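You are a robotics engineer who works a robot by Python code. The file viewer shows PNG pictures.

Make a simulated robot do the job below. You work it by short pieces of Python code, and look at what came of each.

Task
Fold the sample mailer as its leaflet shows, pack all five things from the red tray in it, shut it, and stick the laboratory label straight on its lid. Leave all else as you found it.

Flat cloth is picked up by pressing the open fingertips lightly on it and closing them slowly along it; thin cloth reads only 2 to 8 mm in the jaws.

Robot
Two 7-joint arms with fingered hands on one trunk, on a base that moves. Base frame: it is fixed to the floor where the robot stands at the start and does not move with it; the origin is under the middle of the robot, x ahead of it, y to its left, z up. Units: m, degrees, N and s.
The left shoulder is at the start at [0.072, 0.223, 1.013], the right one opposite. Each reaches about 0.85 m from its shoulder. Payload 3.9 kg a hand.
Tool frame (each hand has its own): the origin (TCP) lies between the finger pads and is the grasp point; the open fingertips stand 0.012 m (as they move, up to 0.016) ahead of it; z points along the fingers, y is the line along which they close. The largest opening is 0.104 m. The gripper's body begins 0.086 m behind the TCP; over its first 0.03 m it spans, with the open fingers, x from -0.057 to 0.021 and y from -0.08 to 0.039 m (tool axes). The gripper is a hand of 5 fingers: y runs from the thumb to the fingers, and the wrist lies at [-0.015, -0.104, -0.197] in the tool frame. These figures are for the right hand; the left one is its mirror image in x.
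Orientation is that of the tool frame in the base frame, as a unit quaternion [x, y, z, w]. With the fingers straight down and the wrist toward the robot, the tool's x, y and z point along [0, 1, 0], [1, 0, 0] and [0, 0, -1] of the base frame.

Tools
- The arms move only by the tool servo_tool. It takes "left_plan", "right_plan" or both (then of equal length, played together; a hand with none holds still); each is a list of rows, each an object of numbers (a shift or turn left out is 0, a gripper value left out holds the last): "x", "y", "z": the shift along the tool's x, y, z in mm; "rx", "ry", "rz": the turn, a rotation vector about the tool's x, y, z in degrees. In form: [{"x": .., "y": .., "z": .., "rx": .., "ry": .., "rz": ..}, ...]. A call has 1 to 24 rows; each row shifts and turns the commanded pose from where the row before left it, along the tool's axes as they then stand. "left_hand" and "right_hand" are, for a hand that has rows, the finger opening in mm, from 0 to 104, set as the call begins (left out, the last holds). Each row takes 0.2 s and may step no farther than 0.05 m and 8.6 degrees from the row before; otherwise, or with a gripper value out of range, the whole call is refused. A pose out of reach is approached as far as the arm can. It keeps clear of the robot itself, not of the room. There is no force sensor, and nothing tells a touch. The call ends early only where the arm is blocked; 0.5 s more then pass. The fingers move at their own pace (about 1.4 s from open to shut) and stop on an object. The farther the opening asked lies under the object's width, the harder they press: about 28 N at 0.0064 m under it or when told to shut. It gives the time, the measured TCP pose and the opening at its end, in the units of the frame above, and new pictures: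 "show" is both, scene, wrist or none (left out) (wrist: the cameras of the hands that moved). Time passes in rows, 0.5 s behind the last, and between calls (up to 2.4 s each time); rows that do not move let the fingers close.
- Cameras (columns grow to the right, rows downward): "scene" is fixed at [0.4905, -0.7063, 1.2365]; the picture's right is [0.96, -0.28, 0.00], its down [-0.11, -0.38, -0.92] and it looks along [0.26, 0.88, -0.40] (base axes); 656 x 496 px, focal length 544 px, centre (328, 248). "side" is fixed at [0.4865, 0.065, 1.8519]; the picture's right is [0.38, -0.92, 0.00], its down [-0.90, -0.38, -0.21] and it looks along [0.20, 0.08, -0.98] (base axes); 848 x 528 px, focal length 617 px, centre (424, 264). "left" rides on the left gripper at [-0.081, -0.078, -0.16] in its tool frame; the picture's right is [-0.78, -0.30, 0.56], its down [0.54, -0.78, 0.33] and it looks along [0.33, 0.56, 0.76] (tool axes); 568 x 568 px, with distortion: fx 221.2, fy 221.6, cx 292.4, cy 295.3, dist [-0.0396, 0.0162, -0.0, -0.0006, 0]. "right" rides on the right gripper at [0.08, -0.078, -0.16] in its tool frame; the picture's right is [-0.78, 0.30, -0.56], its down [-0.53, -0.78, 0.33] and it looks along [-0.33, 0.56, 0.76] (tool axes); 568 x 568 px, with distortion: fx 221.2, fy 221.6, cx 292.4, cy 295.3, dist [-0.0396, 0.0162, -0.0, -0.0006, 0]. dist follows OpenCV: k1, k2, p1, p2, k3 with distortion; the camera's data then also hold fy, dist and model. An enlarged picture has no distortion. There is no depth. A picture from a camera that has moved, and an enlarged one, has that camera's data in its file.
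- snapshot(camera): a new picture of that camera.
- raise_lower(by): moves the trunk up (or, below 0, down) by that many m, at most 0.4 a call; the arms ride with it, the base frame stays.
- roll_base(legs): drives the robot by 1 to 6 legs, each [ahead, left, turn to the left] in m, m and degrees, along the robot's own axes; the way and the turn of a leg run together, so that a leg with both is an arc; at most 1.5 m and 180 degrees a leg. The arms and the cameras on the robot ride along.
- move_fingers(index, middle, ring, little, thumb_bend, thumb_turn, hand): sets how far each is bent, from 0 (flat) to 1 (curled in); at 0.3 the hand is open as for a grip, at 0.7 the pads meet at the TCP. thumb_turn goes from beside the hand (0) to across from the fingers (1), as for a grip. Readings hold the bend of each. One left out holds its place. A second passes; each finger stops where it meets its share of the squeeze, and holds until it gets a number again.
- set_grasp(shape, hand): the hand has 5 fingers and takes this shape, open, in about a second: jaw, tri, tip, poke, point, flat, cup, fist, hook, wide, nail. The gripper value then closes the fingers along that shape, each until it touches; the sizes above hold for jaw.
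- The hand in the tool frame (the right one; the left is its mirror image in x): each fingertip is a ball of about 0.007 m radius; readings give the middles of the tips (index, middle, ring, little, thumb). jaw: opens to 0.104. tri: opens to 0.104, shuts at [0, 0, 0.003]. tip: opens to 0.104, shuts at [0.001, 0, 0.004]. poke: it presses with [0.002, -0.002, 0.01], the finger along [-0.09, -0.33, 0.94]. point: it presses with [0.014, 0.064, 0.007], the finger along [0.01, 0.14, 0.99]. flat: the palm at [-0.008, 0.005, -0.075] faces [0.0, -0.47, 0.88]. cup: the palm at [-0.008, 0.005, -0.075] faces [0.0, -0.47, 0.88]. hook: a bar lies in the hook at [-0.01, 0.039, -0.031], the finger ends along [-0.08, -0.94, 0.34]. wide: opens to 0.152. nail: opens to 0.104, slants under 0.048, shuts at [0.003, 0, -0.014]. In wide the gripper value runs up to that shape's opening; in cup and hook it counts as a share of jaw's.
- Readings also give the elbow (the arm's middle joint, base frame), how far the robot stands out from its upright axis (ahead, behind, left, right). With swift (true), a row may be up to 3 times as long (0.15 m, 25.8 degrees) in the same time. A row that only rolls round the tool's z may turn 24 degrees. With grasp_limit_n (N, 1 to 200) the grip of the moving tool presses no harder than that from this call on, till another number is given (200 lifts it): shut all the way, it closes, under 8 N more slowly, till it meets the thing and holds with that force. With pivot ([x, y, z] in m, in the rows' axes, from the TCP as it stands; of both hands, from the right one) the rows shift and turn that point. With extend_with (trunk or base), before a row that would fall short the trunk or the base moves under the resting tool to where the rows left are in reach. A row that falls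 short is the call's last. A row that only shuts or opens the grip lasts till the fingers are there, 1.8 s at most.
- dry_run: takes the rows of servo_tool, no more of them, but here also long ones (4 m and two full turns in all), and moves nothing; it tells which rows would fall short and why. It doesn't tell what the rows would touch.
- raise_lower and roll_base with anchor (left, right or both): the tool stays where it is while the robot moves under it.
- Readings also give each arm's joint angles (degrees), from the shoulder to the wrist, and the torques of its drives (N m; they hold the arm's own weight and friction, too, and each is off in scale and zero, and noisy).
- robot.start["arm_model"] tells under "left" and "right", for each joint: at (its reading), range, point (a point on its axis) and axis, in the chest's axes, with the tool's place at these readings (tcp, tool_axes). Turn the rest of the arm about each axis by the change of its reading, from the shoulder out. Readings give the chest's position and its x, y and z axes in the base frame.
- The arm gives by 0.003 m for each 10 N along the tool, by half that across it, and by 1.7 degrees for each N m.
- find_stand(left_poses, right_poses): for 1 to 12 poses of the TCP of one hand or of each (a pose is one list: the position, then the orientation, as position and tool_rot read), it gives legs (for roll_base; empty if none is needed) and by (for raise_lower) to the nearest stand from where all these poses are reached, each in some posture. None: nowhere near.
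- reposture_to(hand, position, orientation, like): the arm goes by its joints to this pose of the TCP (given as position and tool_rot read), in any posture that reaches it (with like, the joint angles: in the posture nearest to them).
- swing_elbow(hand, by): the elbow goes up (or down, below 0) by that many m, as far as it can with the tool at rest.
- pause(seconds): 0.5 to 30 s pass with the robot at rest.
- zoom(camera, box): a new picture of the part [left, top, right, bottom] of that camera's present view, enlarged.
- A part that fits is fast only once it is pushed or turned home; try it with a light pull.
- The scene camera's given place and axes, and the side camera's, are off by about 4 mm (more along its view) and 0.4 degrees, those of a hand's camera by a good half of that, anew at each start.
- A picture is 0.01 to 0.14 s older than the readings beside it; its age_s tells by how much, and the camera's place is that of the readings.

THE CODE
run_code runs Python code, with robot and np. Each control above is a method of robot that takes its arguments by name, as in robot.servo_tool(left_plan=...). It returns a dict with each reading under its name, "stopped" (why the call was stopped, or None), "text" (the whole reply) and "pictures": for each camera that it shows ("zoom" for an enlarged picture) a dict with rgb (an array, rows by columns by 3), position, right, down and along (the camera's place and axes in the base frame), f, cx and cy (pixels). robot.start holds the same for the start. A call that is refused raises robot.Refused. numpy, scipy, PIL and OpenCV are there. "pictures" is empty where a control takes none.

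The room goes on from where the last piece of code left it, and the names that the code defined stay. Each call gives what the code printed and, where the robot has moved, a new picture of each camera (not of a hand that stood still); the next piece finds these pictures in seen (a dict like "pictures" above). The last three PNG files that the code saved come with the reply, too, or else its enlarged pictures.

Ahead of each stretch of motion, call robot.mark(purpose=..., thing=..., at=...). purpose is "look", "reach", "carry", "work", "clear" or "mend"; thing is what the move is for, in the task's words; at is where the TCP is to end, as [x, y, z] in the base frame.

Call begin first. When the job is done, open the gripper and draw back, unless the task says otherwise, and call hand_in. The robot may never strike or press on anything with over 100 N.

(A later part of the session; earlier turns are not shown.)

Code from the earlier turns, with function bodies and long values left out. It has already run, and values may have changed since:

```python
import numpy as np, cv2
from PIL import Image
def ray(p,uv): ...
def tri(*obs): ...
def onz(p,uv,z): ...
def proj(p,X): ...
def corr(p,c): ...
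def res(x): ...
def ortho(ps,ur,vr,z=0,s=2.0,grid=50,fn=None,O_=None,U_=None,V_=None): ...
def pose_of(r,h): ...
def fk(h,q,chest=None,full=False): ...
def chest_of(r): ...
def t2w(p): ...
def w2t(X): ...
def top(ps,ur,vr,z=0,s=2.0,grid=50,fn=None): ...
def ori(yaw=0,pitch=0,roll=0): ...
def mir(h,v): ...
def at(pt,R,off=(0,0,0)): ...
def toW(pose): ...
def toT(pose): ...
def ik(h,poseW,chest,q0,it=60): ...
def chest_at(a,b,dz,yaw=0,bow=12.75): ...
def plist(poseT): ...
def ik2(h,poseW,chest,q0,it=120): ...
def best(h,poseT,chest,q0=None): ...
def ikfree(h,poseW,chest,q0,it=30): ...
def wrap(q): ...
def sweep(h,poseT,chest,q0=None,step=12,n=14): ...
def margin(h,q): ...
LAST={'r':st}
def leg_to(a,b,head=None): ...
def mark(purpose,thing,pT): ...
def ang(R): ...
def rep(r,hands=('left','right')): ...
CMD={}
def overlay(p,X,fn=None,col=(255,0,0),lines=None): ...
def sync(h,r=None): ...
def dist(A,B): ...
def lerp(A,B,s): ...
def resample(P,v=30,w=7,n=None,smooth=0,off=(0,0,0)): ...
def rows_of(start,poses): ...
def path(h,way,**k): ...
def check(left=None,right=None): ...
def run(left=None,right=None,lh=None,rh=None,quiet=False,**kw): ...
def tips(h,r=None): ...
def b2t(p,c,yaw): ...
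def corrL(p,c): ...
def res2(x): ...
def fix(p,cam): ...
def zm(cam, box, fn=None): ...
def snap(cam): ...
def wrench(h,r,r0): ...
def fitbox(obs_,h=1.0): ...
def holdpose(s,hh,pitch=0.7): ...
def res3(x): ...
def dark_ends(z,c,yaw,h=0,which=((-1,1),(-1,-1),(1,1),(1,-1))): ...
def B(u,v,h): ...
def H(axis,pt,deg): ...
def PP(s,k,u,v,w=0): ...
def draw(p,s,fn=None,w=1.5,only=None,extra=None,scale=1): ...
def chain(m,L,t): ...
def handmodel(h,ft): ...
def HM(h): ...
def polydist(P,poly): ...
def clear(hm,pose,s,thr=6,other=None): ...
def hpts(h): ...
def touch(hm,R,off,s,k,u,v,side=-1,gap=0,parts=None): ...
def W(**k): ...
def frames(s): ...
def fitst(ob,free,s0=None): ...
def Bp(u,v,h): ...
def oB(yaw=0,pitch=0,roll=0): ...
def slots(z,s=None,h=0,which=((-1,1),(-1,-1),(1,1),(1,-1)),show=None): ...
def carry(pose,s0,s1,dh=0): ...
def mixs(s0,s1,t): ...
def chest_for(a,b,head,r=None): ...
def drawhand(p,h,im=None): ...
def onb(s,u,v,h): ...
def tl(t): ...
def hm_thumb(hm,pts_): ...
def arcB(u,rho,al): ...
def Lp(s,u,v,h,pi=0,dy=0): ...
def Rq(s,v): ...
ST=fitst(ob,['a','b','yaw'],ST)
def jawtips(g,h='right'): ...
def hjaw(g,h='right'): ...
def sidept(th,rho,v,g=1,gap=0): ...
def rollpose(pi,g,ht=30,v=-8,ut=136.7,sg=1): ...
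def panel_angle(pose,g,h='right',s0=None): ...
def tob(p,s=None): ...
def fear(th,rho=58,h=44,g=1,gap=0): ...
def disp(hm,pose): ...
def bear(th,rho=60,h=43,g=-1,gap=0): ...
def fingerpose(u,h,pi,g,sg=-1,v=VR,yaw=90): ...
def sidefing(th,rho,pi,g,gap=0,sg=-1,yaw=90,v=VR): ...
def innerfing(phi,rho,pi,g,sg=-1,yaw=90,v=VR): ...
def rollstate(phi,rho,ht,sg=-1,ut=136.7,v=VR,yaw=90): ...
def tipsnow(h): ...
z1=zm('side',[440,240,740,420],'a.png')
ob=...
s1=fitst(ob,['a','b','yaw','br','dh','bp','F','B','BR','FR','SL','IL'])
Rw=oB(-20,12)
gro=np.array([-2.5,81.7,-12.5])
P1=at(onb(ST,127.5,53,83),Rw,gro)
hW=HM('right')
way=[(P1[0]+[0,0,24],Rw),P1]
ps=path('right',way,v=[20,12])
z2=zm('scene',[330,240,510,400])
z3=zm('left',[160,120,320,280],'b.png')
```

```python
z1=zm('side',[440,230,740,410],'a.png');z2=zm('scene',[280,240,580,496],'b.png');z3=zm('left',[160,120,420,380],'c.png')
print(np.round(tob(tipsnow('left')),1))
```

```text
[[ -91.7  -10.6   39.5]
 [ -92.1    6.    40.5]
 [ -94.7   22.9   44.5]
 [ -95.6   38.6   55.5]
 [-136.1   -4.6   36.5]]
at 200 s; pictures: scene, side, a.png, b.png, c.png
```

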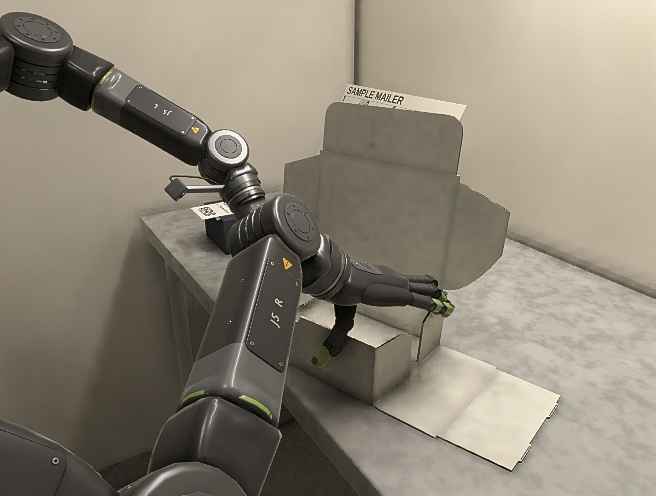

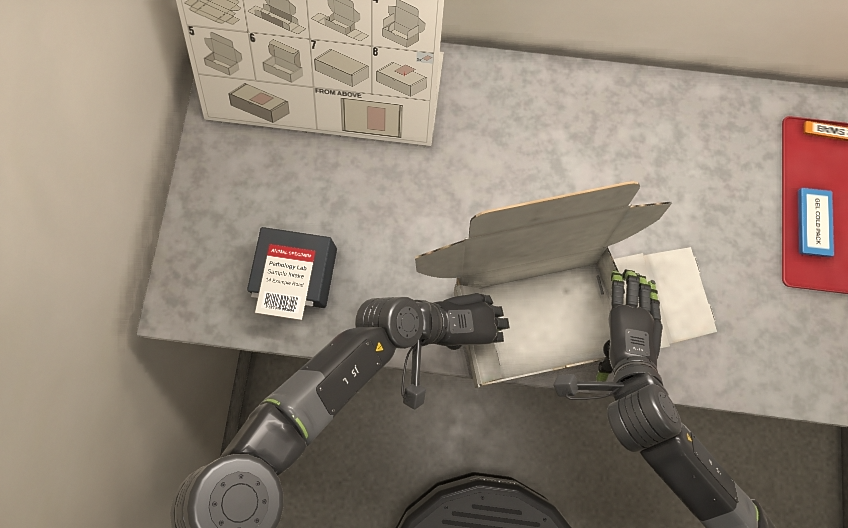

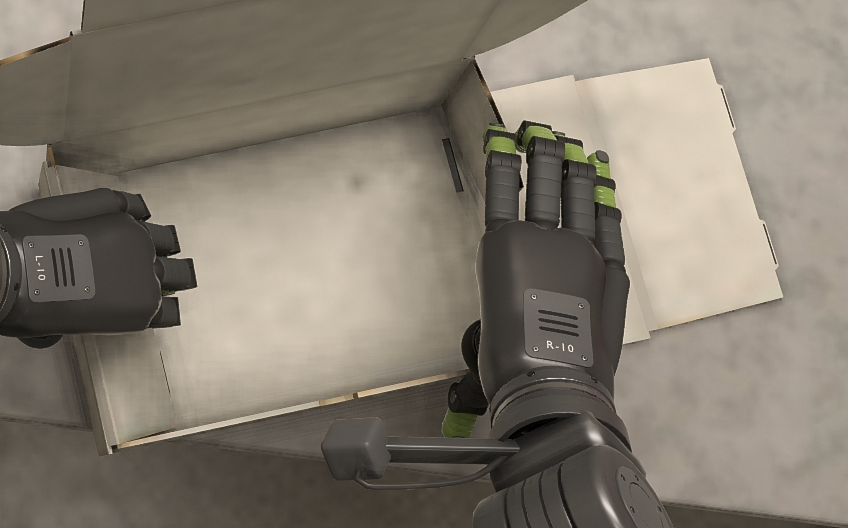

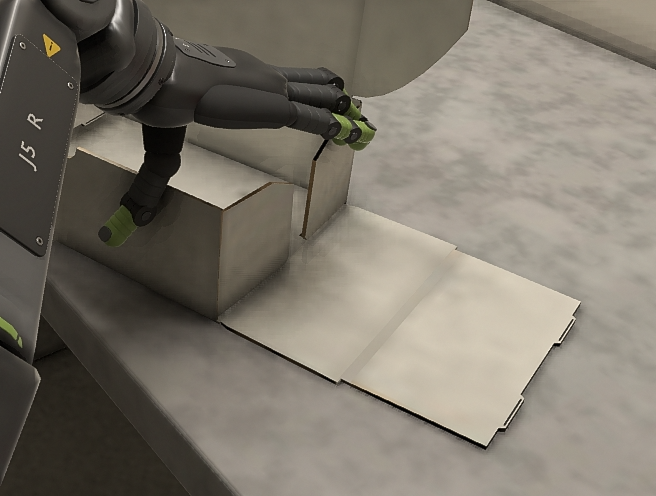

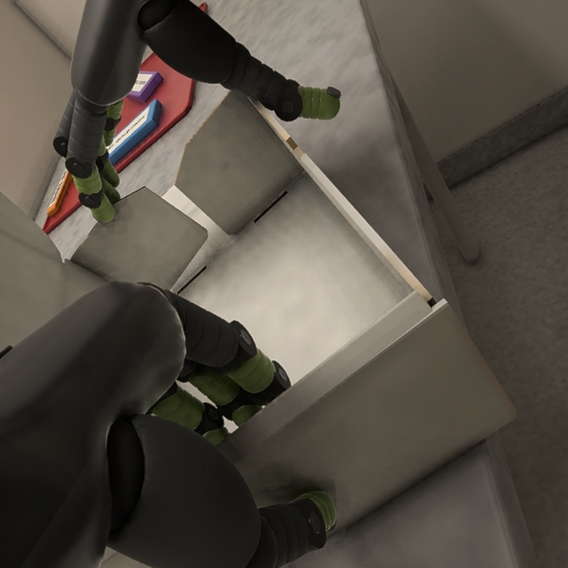

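```python
ob=[(z1,(452,165),'base',(121.5,43,0.7)),(z1,(708,58),'IR',(294.3,75.4)),(z1,(782,296),'IR',(294.3,-75.4)),(z1,(115,448),'F',(-125.3,-162,0)),(z1,(475,56),'B',(125.3,162,0)),(z1,(50,146),'B',(-125.3,162,0)),
(z2,(581,301),'IR',(294.3,75.4)),(z2,(487,445),'IR',(294.3,-75.4)),(z2,(223,209),'F',(125.3,-162,0)),(z2,(219,320),'base',(126,-81,0)),(z2,(314,160),'BR',(201.6,144,0)),(z2,(273,182),'FR',(177,-156,0)),
(z3,(271,206),'base',(121.5,-43,0.7)),(z3,(192,279),'base',(121.5,43,0.7)),(z3,(433,301),'F',(-125.3,-162,0)),(z3,(145,187),'BR',(177,156,0)),(z3,(516,416),'SL',(-128.2,-82.6,-1.5)),(z3,(447,301),'SL',(-209.4,-82.6,-1.5)),(z1,(110,455),'SL',(-209.4,-82.6,0)),(z1,(178,428),'IL',(-294.3,-75.4,-1.5))]
s1=fitst(ob,['a','b','yaw','br','dh','bp','F','B','BR','FR','SL','IL'])
print(np.round(tob(tipsnow('left'),s1),1));print(np.round(tob(tipsnow('right'),s1),1))
```

```text
{'a': -47.1, 'b': 106.8, 'yaw': 18.9, 'br': 0.1, 'dh': 1.6, 'bp': 0.5, 'F': 90.9, 'B': 83.2, 'BR': 83.6, 'FR': 86.9, 'SL': 89.2, 'IL': 150.1} res mm [ 0.7  0.7  0.3  1.6  2.1  0.1  1.5  1.2  0.3  0.2  1.2  0.3  0.8  0.8
  1.1 27.4  1.9  1.3  1.4  2.1]
[[ -92.5  -12.9   37.9]
 [ -92.1    3.7   38.8]
 [ -93.8   20.7   42.6]
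 [ -93.9   36.6   53.5]
 [-136.5   -4.7   34.8]]
[[ 122.7   43.8   82.6]
 [ 138.2   38.1   81.7]
 [ 153.7   32.4   85.8]
 [ 165.7   14.7  103.9]
 [  65.8 -108.9   51. ]]
at 200 s; pictures: scene, side
```

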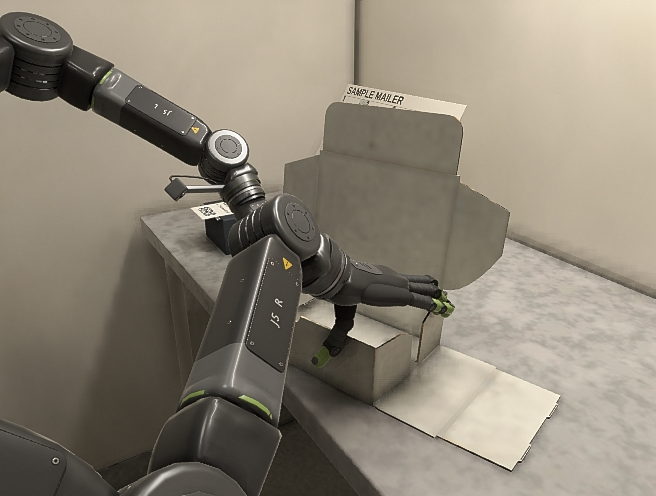

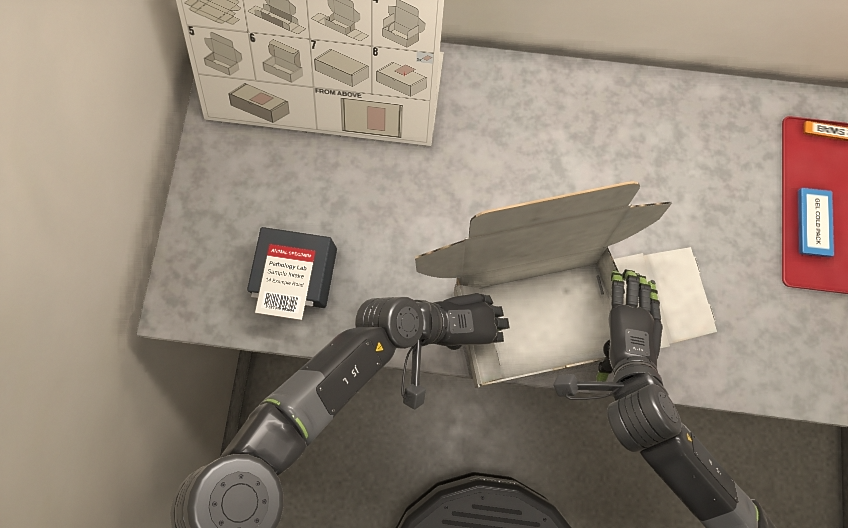

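```python
ST.update(s1);ST.update(br=0,bp=0,dh=0)
pL=at(onb(ST,-137,-4,37),oB(-90,10),jawtips(44,'left')[4])
pR=(CMD['right'][0]+(onb(ST,1,-3,-3)-onb(ST,0,0,0)),CMD['right'][1])
print(np.round(tob(pL[0]),1),np.round(tob(CMD['left'][0]),1))
mark('mend','back wall of the mailer',pR[0])
r=run(left=path('left',[pL],n=2)+[pL],right=path('right',[pR],n=3),lh=44,rh=135)
print(np.round(tob(tips('left')),1));print(np.round(tob(tips('right')),1))
z1=zm('side',[440,230,740,410]);z2=zm('scene',[280,240,580,496]);z3=zm('left',[160,120,420,380])
sx=W(B=89,IL=138);draw(z1,sx,'a.png',w=0);draw(z2,sx,'b.png',w=0);draw(z3,sx,'c.png',w=0)
```

```text
[-108.6   -4.    48.6] [-118.2   -5.9   41.5]
t 202.0 stopped: None
left [-148.    69.    46.8] [-71.1   9.9  -0.2]  meas-cmd [ 0.6  1.1 -1.8] rot [-0.2  0.   0.1] fk-meas [-1.8 -1.1  2.1] open 0.0444 
   q [98.9, 36.8, -127.2, 78.7, -20.2, 29.4, 102.1] tq [17.89, -0.15, 6.35, -1.21, 0.34, -0.18, 0.09] elbow [-423. -181.  377.]
right [ 56.8 107.   50.4] [-3.8 11.6 -0.2]  meas-cmd [-0.1  0.9 -0.4] rot [-0.4 -0.2  0.3] fk-meas [-0.7 -1.2  1.2] open 0.1313 
   q [46.8, 16.5, -50.8, 92.7, 5.1, -79.3, 53.6] tq [17.21, -0.39, 3.06, 4.55, -0.64, 0.61, -0.05] elbow [ 282. -229.  141.]
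[[ -76.7   -8.6   47.7]
 [ -78.2    7.2   47.5]
 [ -77.9   24.6   51.9]
 [ -78.8   38.8   63.8]
 [-137.4   -3.4   37.8]]
[[118.7  30.   68.8]
 [134.8  26.4  70.1]
 [150.4  20.5  75. ]
 [163.    8.4  93.9]
 [ 72.6 -95.5  40.6]]
at 202 s; pictures: scene, right, left, side, a.png, b.png, c.png
```

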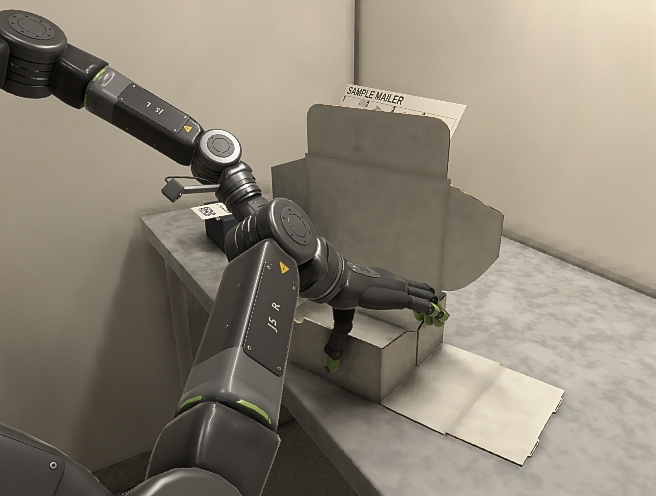

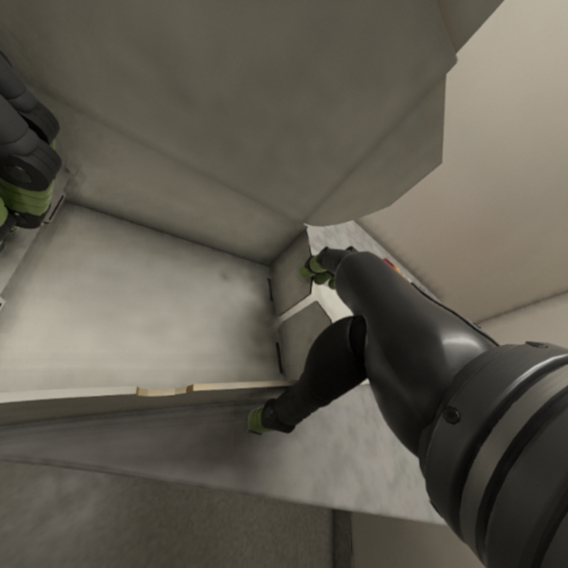

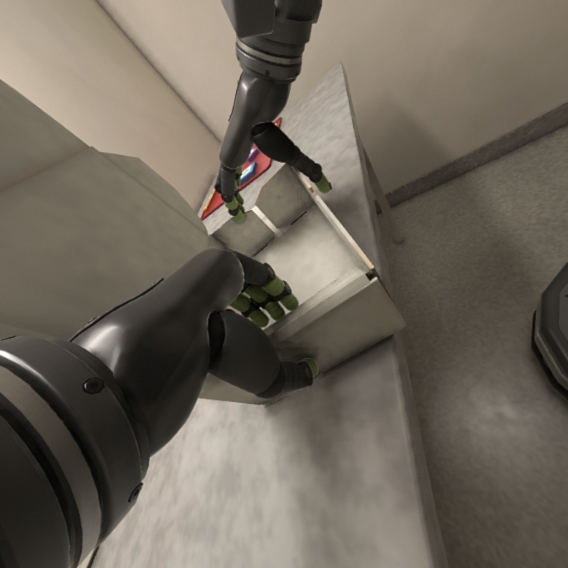

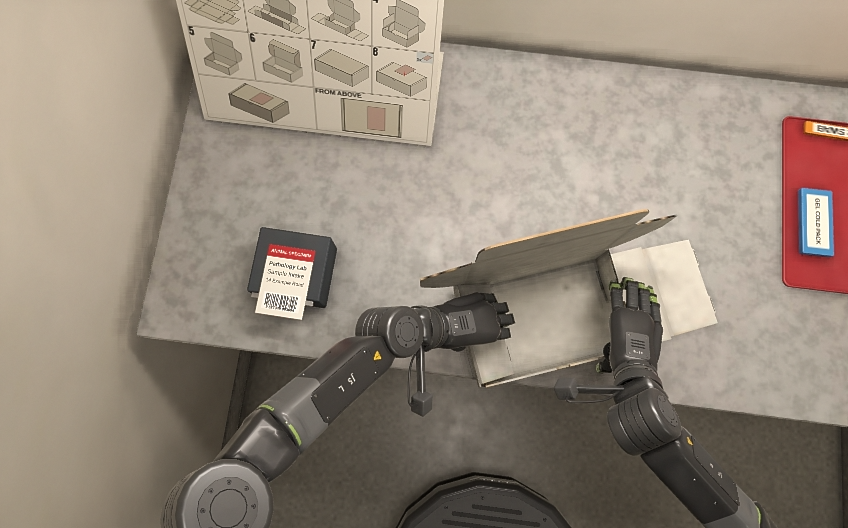

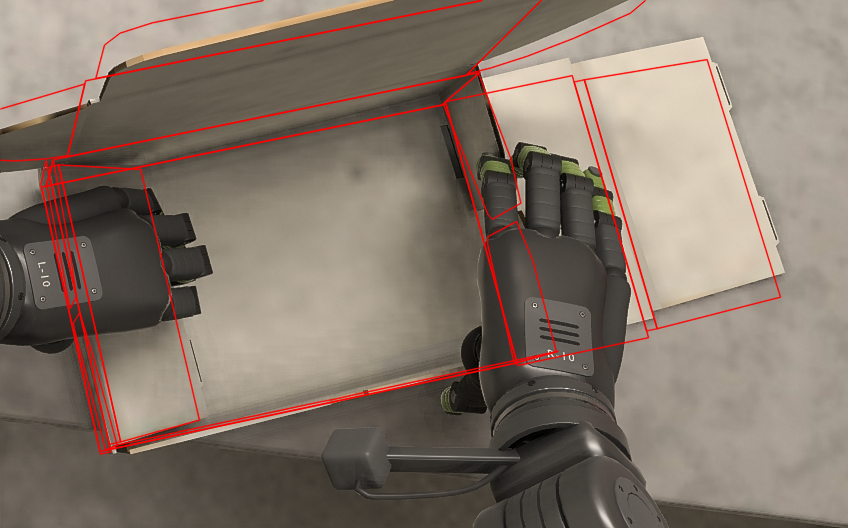

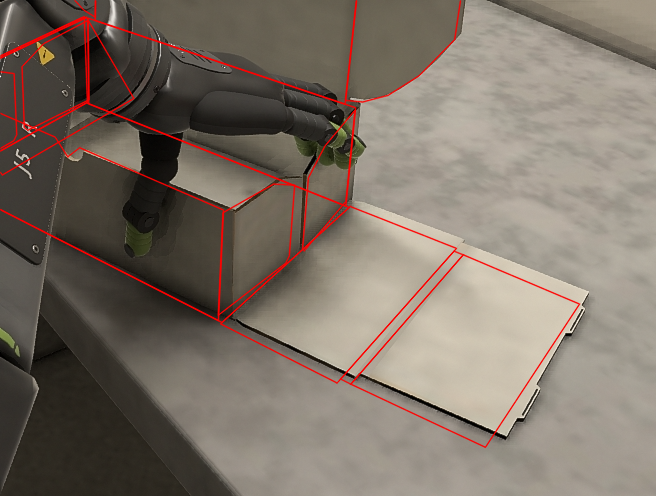

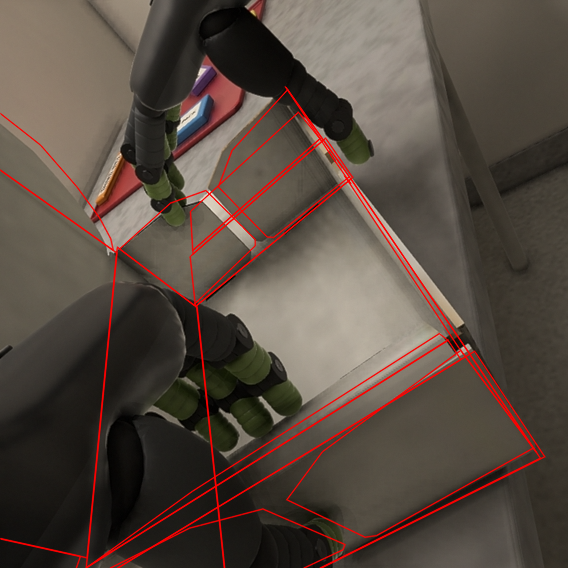

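```python
ob=[(z1,(451,152),'base',(121.5,43,0.7)),(z1,(702,37),'IR',(294.3,75.4)),(z1,(784,272),'IR',(294.3,-75.4)),(z1,(130,452),'F',(-125.3,-162,0)),(z1,(477,67),'B',(125.3,162,0)),
(z2,(588,292),'IR',(294.3,75.4)),(z2,(508,434),'IR',(294.3,-75.4)),(z2,(233,209),'F',(125.3,-162,0)),(z2,(232,315),'base',(126,-81,0)),(z2,(304,168),'BR',(201.6,144,0)),(z2,(285,178),'FR',(177,-156,0)),
(z3,(463,326),'F',(-125.3,-162,0)),(z3,(538,452),'SL',(-128.2,-82.6,-1.5)),(z3,(470,345),'SL',(-209.4,-82.6,-1.5)),(z1,(112,455),'SL',(-209.4,-82.6,0)),(z1,(212,415),'IL',(-294.3,-75.4,-1.5))]
s1=fitst(ob,['a','b','yaw','br','dh','bp','F','B','BR','FR','SL','IL'])
print(np.round(tob(tipsnow('left'),s1),1));print(np.round(tob(tipsnow('right'),s1),1))
draw(z1,s1,'a.png',w=0);draw(z3,s1,'c.png',w=0)
```

```text
{'a': -45.7, 'b': 111.3, 'yaw': 20.7, 'br': 0.0, 'dh': 1.2, 'bp': -0.0, 'F': 87.5, 'B': 90.0, 'BR': 90.9, 'FR': 84.5, 'SL': 86.3, 'IL': 135.9} res mm [0.2 0.6 0.7 0.8 3.8 1.6 2.2 0.6 1.1 1.3 0.6 1.4 2.7 1.4 2.1 0.7]
[[ -80.7  -10.2   48.2]
 [ -81.1    6.2   47.2]
 [ -79.5   23.6   51.3]
 [ -79.4   37.2   64.3]
 [-139.8   -2.9   38.2]]
[[116.7  22.4  67.3]
 [134.   17.2  69.3]
 [149.   12.4  74.3]
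 [161.2  -1.5  93.3]
 [ 67.  -99.7  38.2]]
at 202 s; pictures: scene, side, a.png, c.png
```

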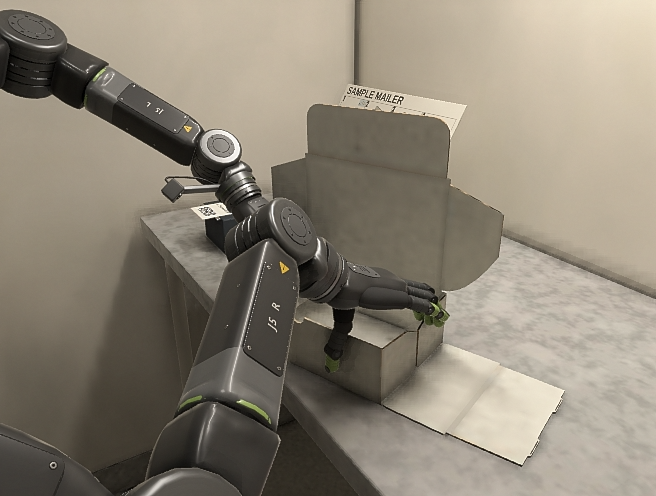

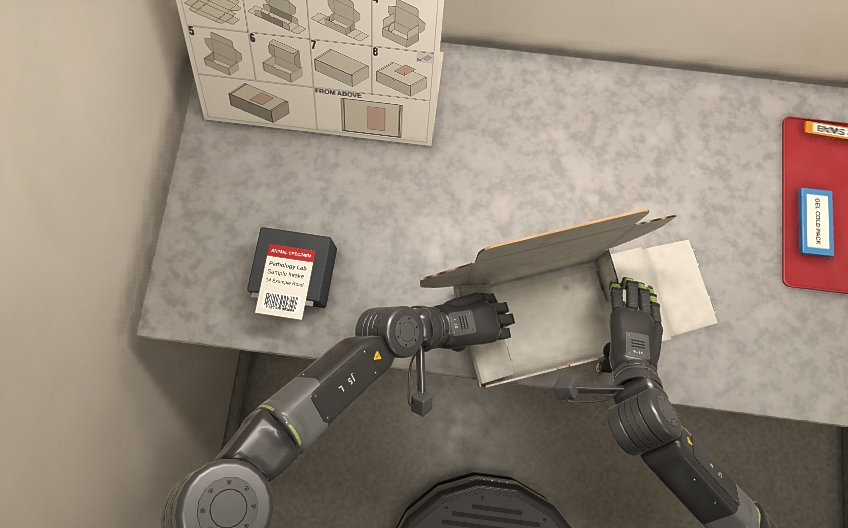

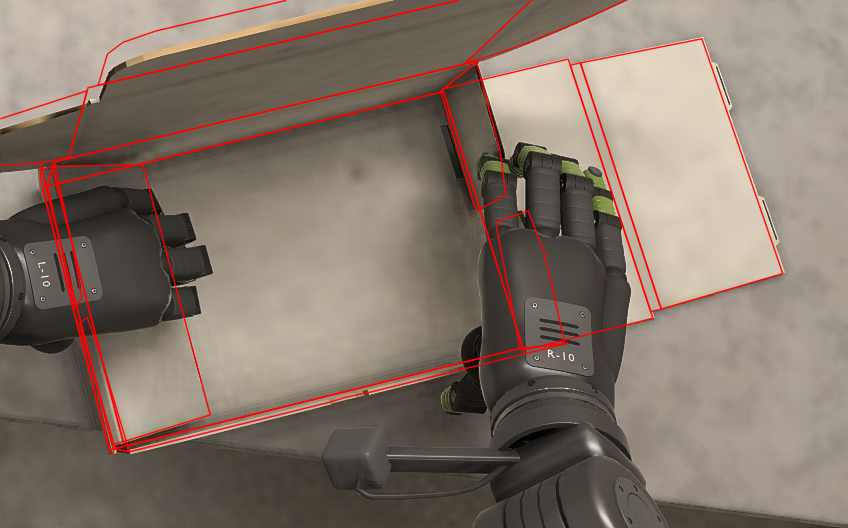

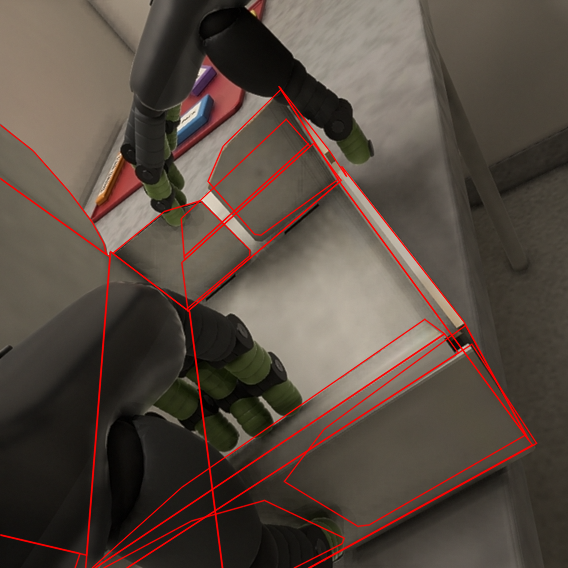

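```python
ST.update(s1);ST.update(br=0,bp=0,dh=0)
pL=(onb(ST,-120,-3,35),oB(-90,3))
mark('work','inner panel of the left side wall',pL[0])
ps=path('left',[pL],n=4)
r=run(left=ps+[pL]*2,lh=0)
print(np.round(tob(tips('left')),1));print(np.round(tob(tipsnow('left')),1))
z1=zm('side',[440,230,740,410],'a.png');z2=zm('right',[0,120,200,420],'b.png');z3=zm('left',[200,200,440,420],'c.png')
```

```text
t 203.9 stopped: None
left [-155.7   67.    37.6] [-69.5   3.2  -0.1]  meas-cmd [1.2 0.9 2.6] rot [ 0.  -0.2 -0.2] fk-meas [-1.4 -1.5  0.7] open 0.0146 
   q [103.0, 32.6, -134.5, 78.8, -22.2, 27.7, 108.9] tq [15.05, -1.04, 4.52, -2.14, 0.02, -0.2, -0.06] elbow [-404. -171.  399.]
[[-107.1   -9.2   34.8]
 [-105.8    8.4   35. ]
 [-105.3   24.2   38.1]
 [-105.9   41.1   50.7]
 [-124.1   -3.2   37. ]]
[[-106.7   -8.5   31.5]
 [-106.5    8.7   31.5]
 [-106.1   24.5   34.5]
 [-106.5   40.9   46.5]
 [-125.3   -3.5   33.5]]
at 204 s; pictures: scene, right, left, side, a.png, b.png, c.png
```

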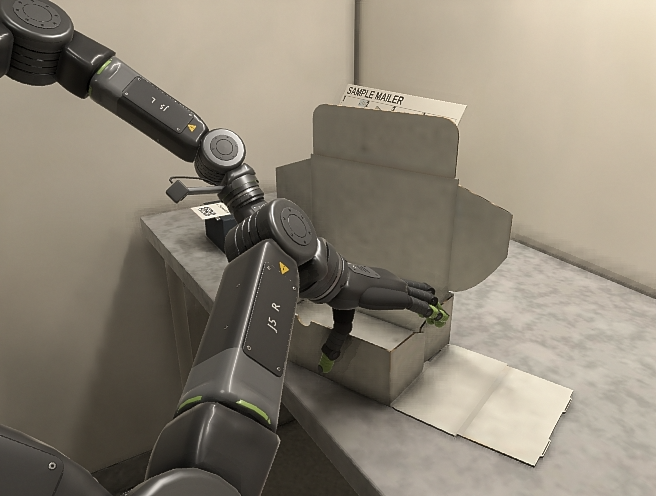

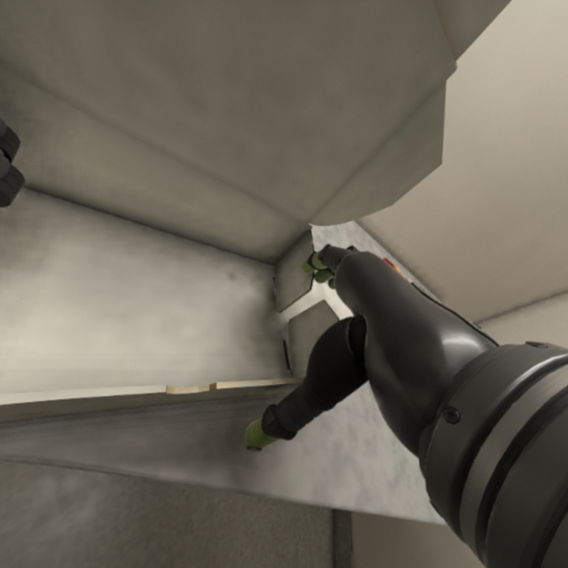

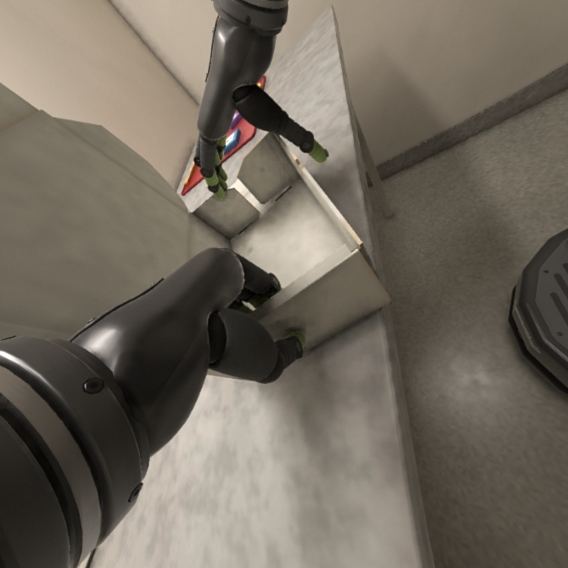

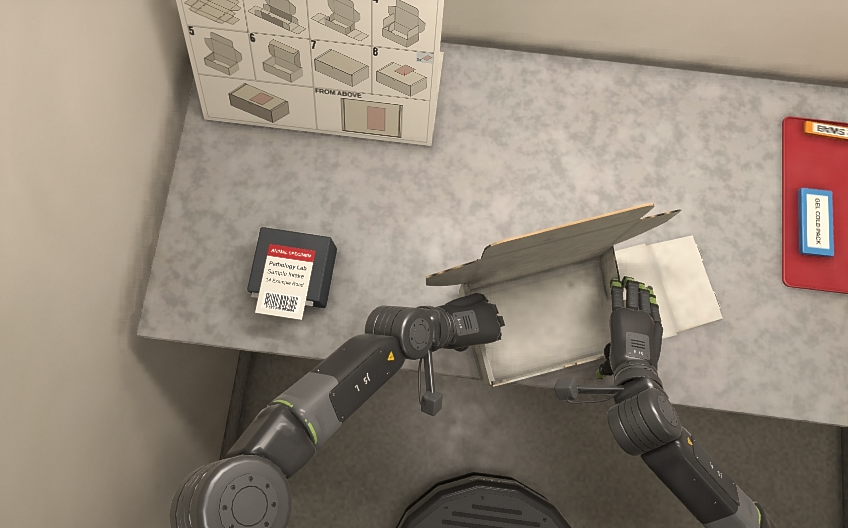

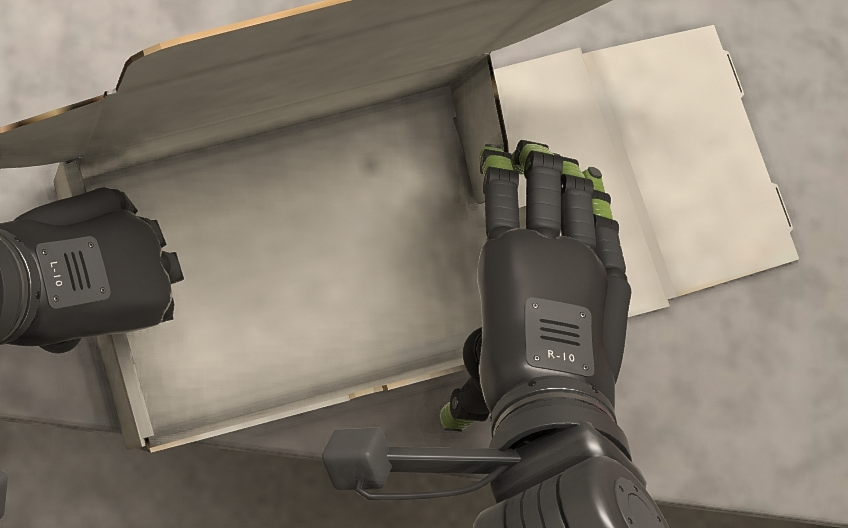

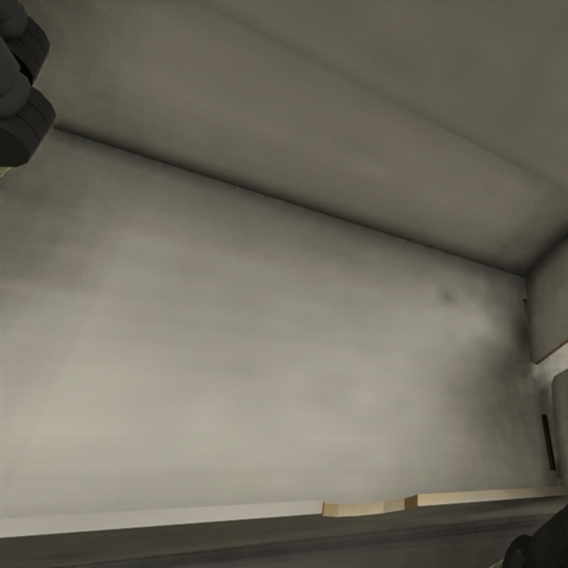

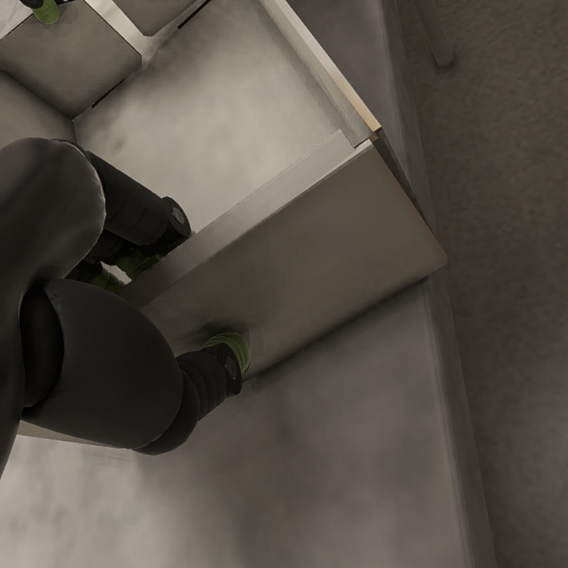

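```python
ST.update(SL=90,IL=180,FL=90,BL=90,L=0)
z2=zm('scene',[280,240,580,496],'b.png')
ob=[(z1,(714,25),'IR',(294.3,75.4)),(z1,(797,260),'IR',(294.3,-75.4)),(z1,(149,449),'F',(-125.3,-162,0)),(z1,(489,53),'B',(125.3,162,0)),(z3,(447,263),'SL',(-128.2,-82.6,-1.5)),(z3,(371,140),'SL',(-209.4,-82.6,-1.5)),(z3,(377,130),'F',(-125.3,-162,0)),(z1,(141,447),'SL',(-209.4,-82.6,0)),(z1,(580,48),'SR',(209.4,82.6))]
s1=fitst(ob,['a','b','yaw','F','B','SL'])
draw(z1,s1,'a.png',w=0);draw(z2,s1,'b.png',w=0)
print(np.round(tob(tipsnow('left'),s1),1),np.round(tob(CMD['left'][0],s1),1))
sT=dict(s1);sT.update(a=-50,b=76,yaw=-20)
ps=[carry(CMD['left'],s1,mixs(s1,sT,t)) for t in np.linspace(0,1,9)[1:]]
check(left=ps)
```

```text
{'a': -36.6, 'b': 116.5, 'yaw': 21.5, 'F': 86.6, 'B': 90.2, 'SL': 89.9} res mm [1.1 0.4 0.4 0.9 1.  2.4 0.3 1.6 0.2]
[[-117.1   -8.4   31.5]
 [-116.7    8.8   31.5]
 [-116.1   24.6   34.5]
 [-116.2   41.    46.5]
 [-135.7   -3.2   33.5]] [-130.4   -2.7   35. ]
left left hand would fall short: row 8 (row 8: the arm is stretched; short by 0.006 m and 4.0 degrees; the last pose is in reach with the trunk moved by -0.15 m; with extend_with the robot looks for a place from which the rows are in reach)
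left
at 204 s; pictures: scene, side, a.png, b.png
```

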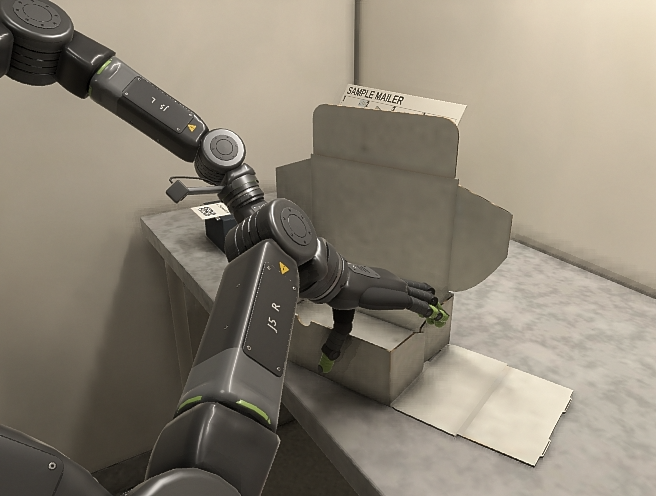

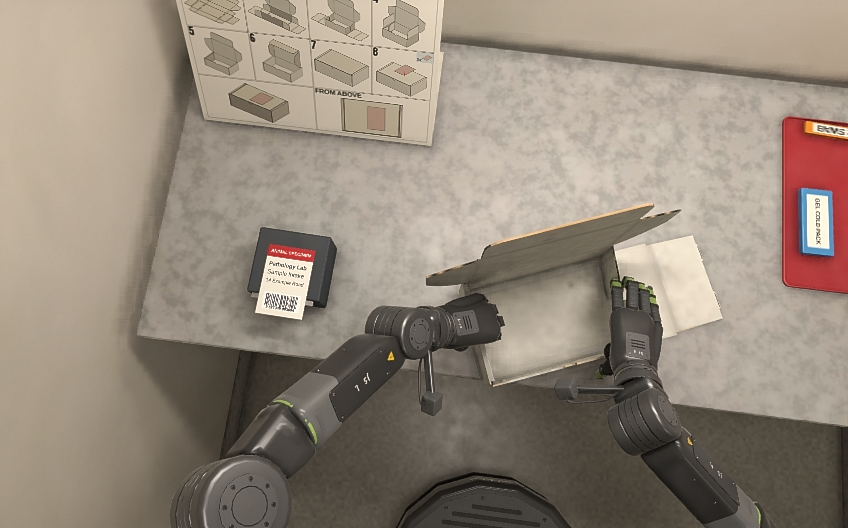

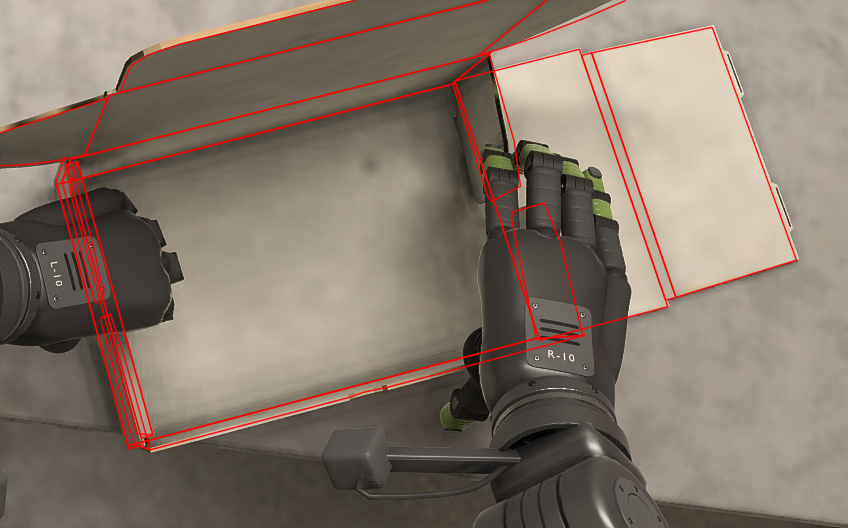

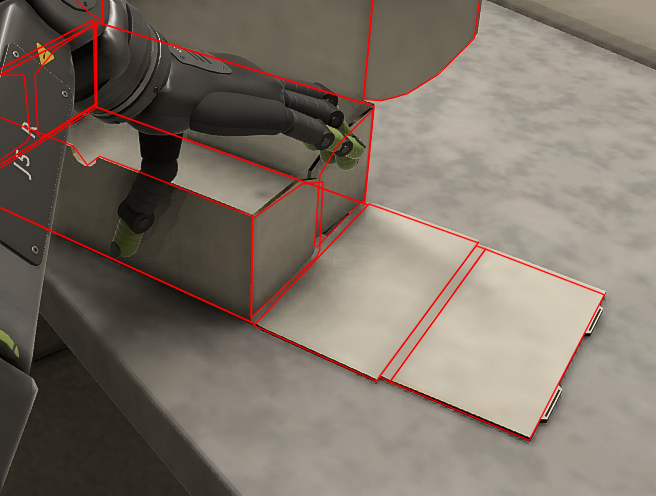

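```python
ST.update(s1);ST.update(SL=90,F=86,B=86,BR=88,FR=87);s1=dict(ST)
for a,b,yw in ((-50,68,-18),(-60,64,-18),(-50,62,-16)):
    sT=dict(s1);sT.update(a=a,b=b,yaw=yw)
    ps=[carry(CMD['left'],s1,mixs(s1,sT,t)) for t in np.linspace(0,1,9)[1:]]
    print(a,b,yw);check(left=ps)
ST.update(a=-50,b=66,yaw=-17)
G0=74;hj=hjaw(G0,'right');ch=chest_of(LAST['r']);q=np.array(LAST['r']['right_joint angles'])
def liftpose(th,ii,rho,pi,g,v,yaw,gap=0):
    s=W(SR=th,IR=ii);p=tob(PP(s,'IR',216+rho,0,-8.5-gap));return fingerpose(p[0],p[2],pi,g,1,v,yaw),s
for th,ii,pi,v,y,gap in ((0,0,82,-48,80,16),(0,15,80,-46,80,3),(15,22,72,-42,81,0),(30,24,65,-34,82,0),(45,25,58,-25,84,0),(60,26,53,-16,86,0),(75,27,50,-9,88,0),(90,28,48,-4,90,0),(90,58,45,-4,90,0),(90,86,44,-4,90,0)):
    p,s=liftpose(th,ii,50,pi,G0,v,y,gap);b_=best('right',p,ch,q)
    print(th,ii,np.round(tob(p[0]+p[1]@jawtips(G0)[1])),np.round(tob(p[0]+p[1]@jawtips(G0)[4])),clear(hj,p,s,10),b_[:2])
for phi in (120,150,175): print(best('right',rollstate(phi,52,34,sg=1)[2],ch,q)[:2])
ST.update(s1)
```

```text
-50 68 -18
left every row is in reach
left 
-60 64 -18
left every row is in reach
left 
-50 62 -16
left every row is in reach
left 
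0 0 [268. -37. -26.] [ 280.  -50. -114.] ['IR:midM -1'] (12, array([ 24.,  25., -37.,  25.,  -8., 103.,  42.]))
0 15 [269. -35.   1.] [284. -49. -86.] ['IR:midM -7'] (24, array([ 17.,  33., -35.,  45.,  -7.,  91.,  45.]))
15 22 [259. -31.  46.] [286. -47. -38.] ['IR:midM -5'] (42, array([ 13.,  45., -37.,  69.,  -4.,  72.,  49.]))
30 24 [241. -23.  79.] [278. -39.  -1.] ['IR:midM -1'] (55, array([ 21.,  56., -48.,  81.,   3.,  60.,  49.]))
45 25 [215. -14. 106.] [263. -30.  31.] ['IR:idxT -0'] (55, array([ 41.,  63., -70.,  88.,  11.,  51.,  48.]))
60 26 [183.  -5. 124.] [237. -20.  54.] ['IR:idxT 0'] (53, array([ 59.,  63., -87.,  91.,  13.,  44.,  51.]))
75 27 [148.   2. 134.] [206. -11.  67.] ['IR:midT 0'] (53, array([ 68.,  58., -94.,  91.,  12.,  40.,  55.]))
90 28 [111.   7. 134.] [171.  -4.  69.] ['IR:midT -0'] (50, array([ 72.,  53., -97.,  88.,  11.,  38.,  58.]))
90 58 [ 87.   7. 119.] [151.  -4.  57.] ['IR:midT 0'] (47, array([ 74.,  49., -99.,  87.,  10.,  34.,  59.]))
90 86 [74.  7. 96.] [140.  -4.  36.] ['BR:thT 8', 'FR:thT 2', 'SR:thT 3', 'IR:midT -0'] (47, array([  72.,   46., -100.,   84.,   11.,   34.,   57.]))
(56, array([ 49.,  39., -56.,  88., 105., -44., -56.]))
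(56, array([ 59.,  36., -64.,  88.,  88., -54., -36.]))
(48, array([ 69.,  30., -75.,  84.,  81., -66., -25.]))
at 204 s; pictures: scene, side
```

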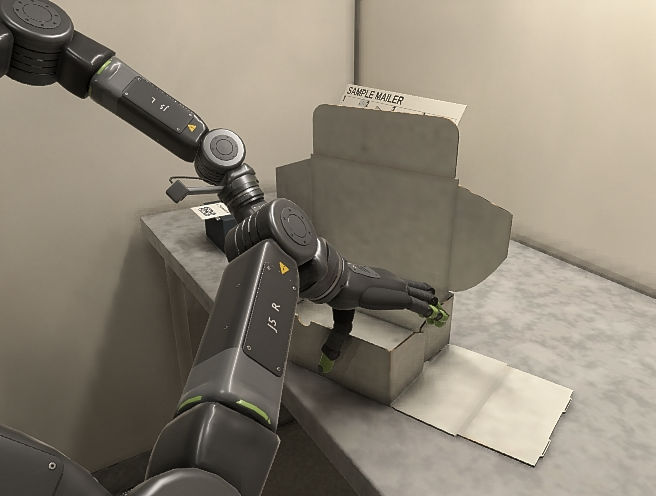

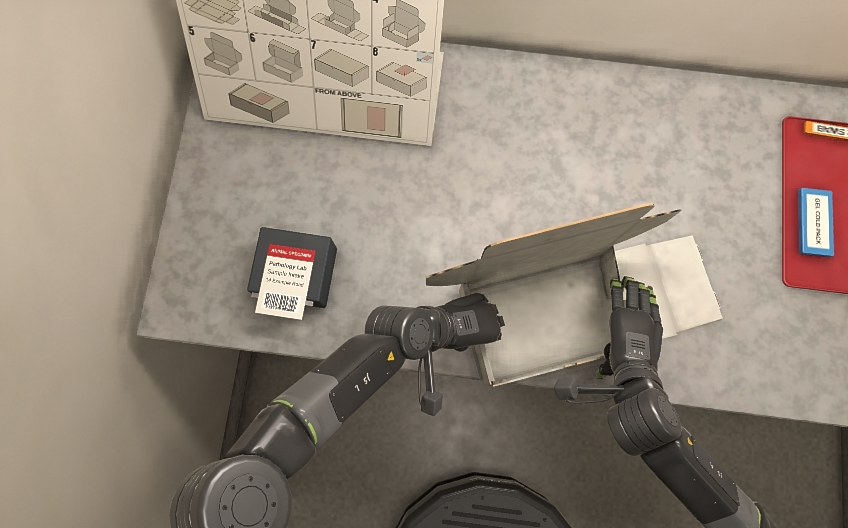

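```python
sT=dict(s1);sT.update(a=-50,b=66,yaw=-18)
hW=handmodel('right',np.array([[5.4,80.8,-13.3],[-10.3,82.6,-11.6],[-26,80.6,-14.6],[-45.1,74.4,-32.6],[1.1,-82.8,-14.9]]))
R0_=CMD['right'];up=(R0_[0]+(onb(ST,0,-2,62)-onb(ST,0,0,0)),R0_[1])
p1=path('right',[up],n=3)
sv=dict(ST);ST.update(sT)
PRE=fingerpose(335,75,62,74,1,-52,78)
ST.update(sv)
way=[(np.array([170,10,125.]),ori(22,28)),PRE]
p2=resample([up]+way,v=40,w=8,smooth=0.8)
n=max(len(p2),11);p2=resample([up]+way,v=40,w=8,smooth=0.8,n=n)
ts=np.concatenate([[0,0],np.linspace(0,1,n-1)[1:]]);ts=ts*ts*(3-2*ts)*0.5+ts*0.5
pl=[carry(CMD['left'],s1,mixs(s1,sT,t),dh=1) for t in ts]
for t,b in zip(ts,p2): print(round(t,2),np.round(b[0]),clear(hW,b,mixs(s1,sT,t),20))
check(left=pl,right=p1+p2)
```

```text
0.0 [ 85.  81. 116.] []
0.0 [112.  59. 119.] []
0.07 [139.  36. 122.] []
0.17 [164.  15. 121.] []
0.3 [183.  -4. 114.] []
0.43 [199. -20. 102.] []
0.57 [214. -36.  89.] []
0.7 [230. -52.  77.] []
0.83 [245. -68.  64.] []
0.93 [261. -84.  52.] []
1.0 [ 276. -101.   40.] []
left every row is in reach
left 
right every row is in reach
right
at 204 s; pictures: scene, side
```

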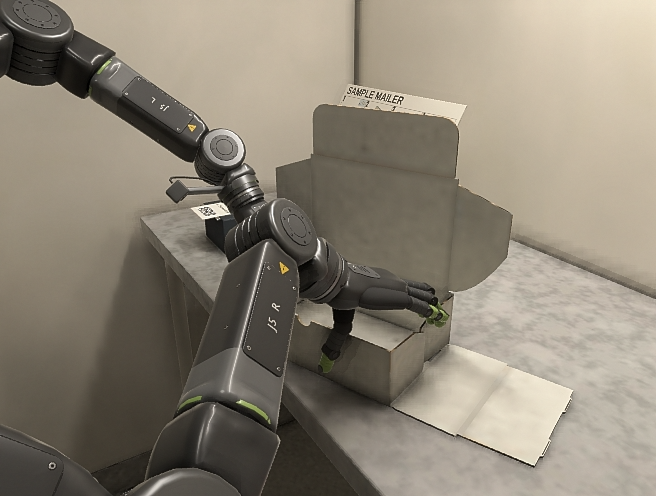

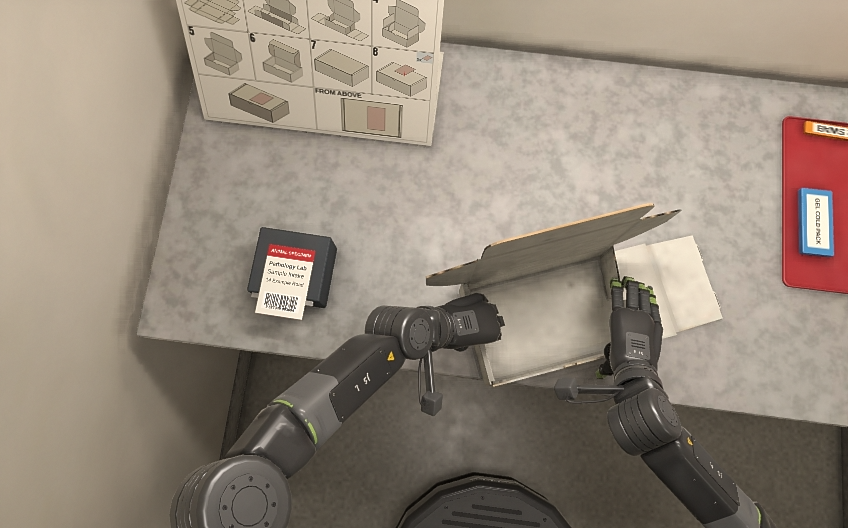

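```python
mark('clear','front wall and right back ear of the mailer',up[0])
r=run(right=p1,rh=152,quiet=True)
mark('carry','mailer',pl[-1][0])
r=run(left=pl,right=p2,rh=74)
print(r['right_fingertips'])
z1=zm('side',[420,250,740,460]);draw(z1,sT,'a.png');z2=zm('scene',[120,200,520,496]);draw(z2,sT,'b.png')
```

```text
t 208.3 stopped: None
left [-171.9  105.7   38.4] [-108.3    3.1   -0.2]  meas-cmd [2.9 2.  2.4] rot [-0.2 -0.   0.5] fk-meas [-1.  -2.8  1.4] open 0.0098 
   q [85.1, 13.2, -116.5, 22.1, -26.7, 84.0, 70.6] tq [18.49, -0.5, 2.57, -1.95, 0.22, -0.05, -0.12] elbow [-295. -135.  311.]
right [276.2 -98.6  39.8] [59.8 62.   0. ]  meas-cmd [0.2 1.9 0.2] rot [ 0.   0.  -0.2] fk-meas [ 0.8 -2.1  1.8] open 0.0734 
   q [5.0, 67.7, -39.5, 84.8, 10.3, 64.3, 42.6] tq [8.37, 12.28, 3.82, 2.37, 0.84, 0.86, -0.07] elbow [ 504. -440.  222.]
[[0.0057, 0.0444, 0.0043], [-0.0116, 0.044, 0.0037], [-0.0267, 0.0455, -0.0004], [-0.0437, 0.0477, -0.0139], [0.0003, -0.0453, 0.0028]]
at 208 s; pictures: scene, right, left, side, a.png, b.png
```

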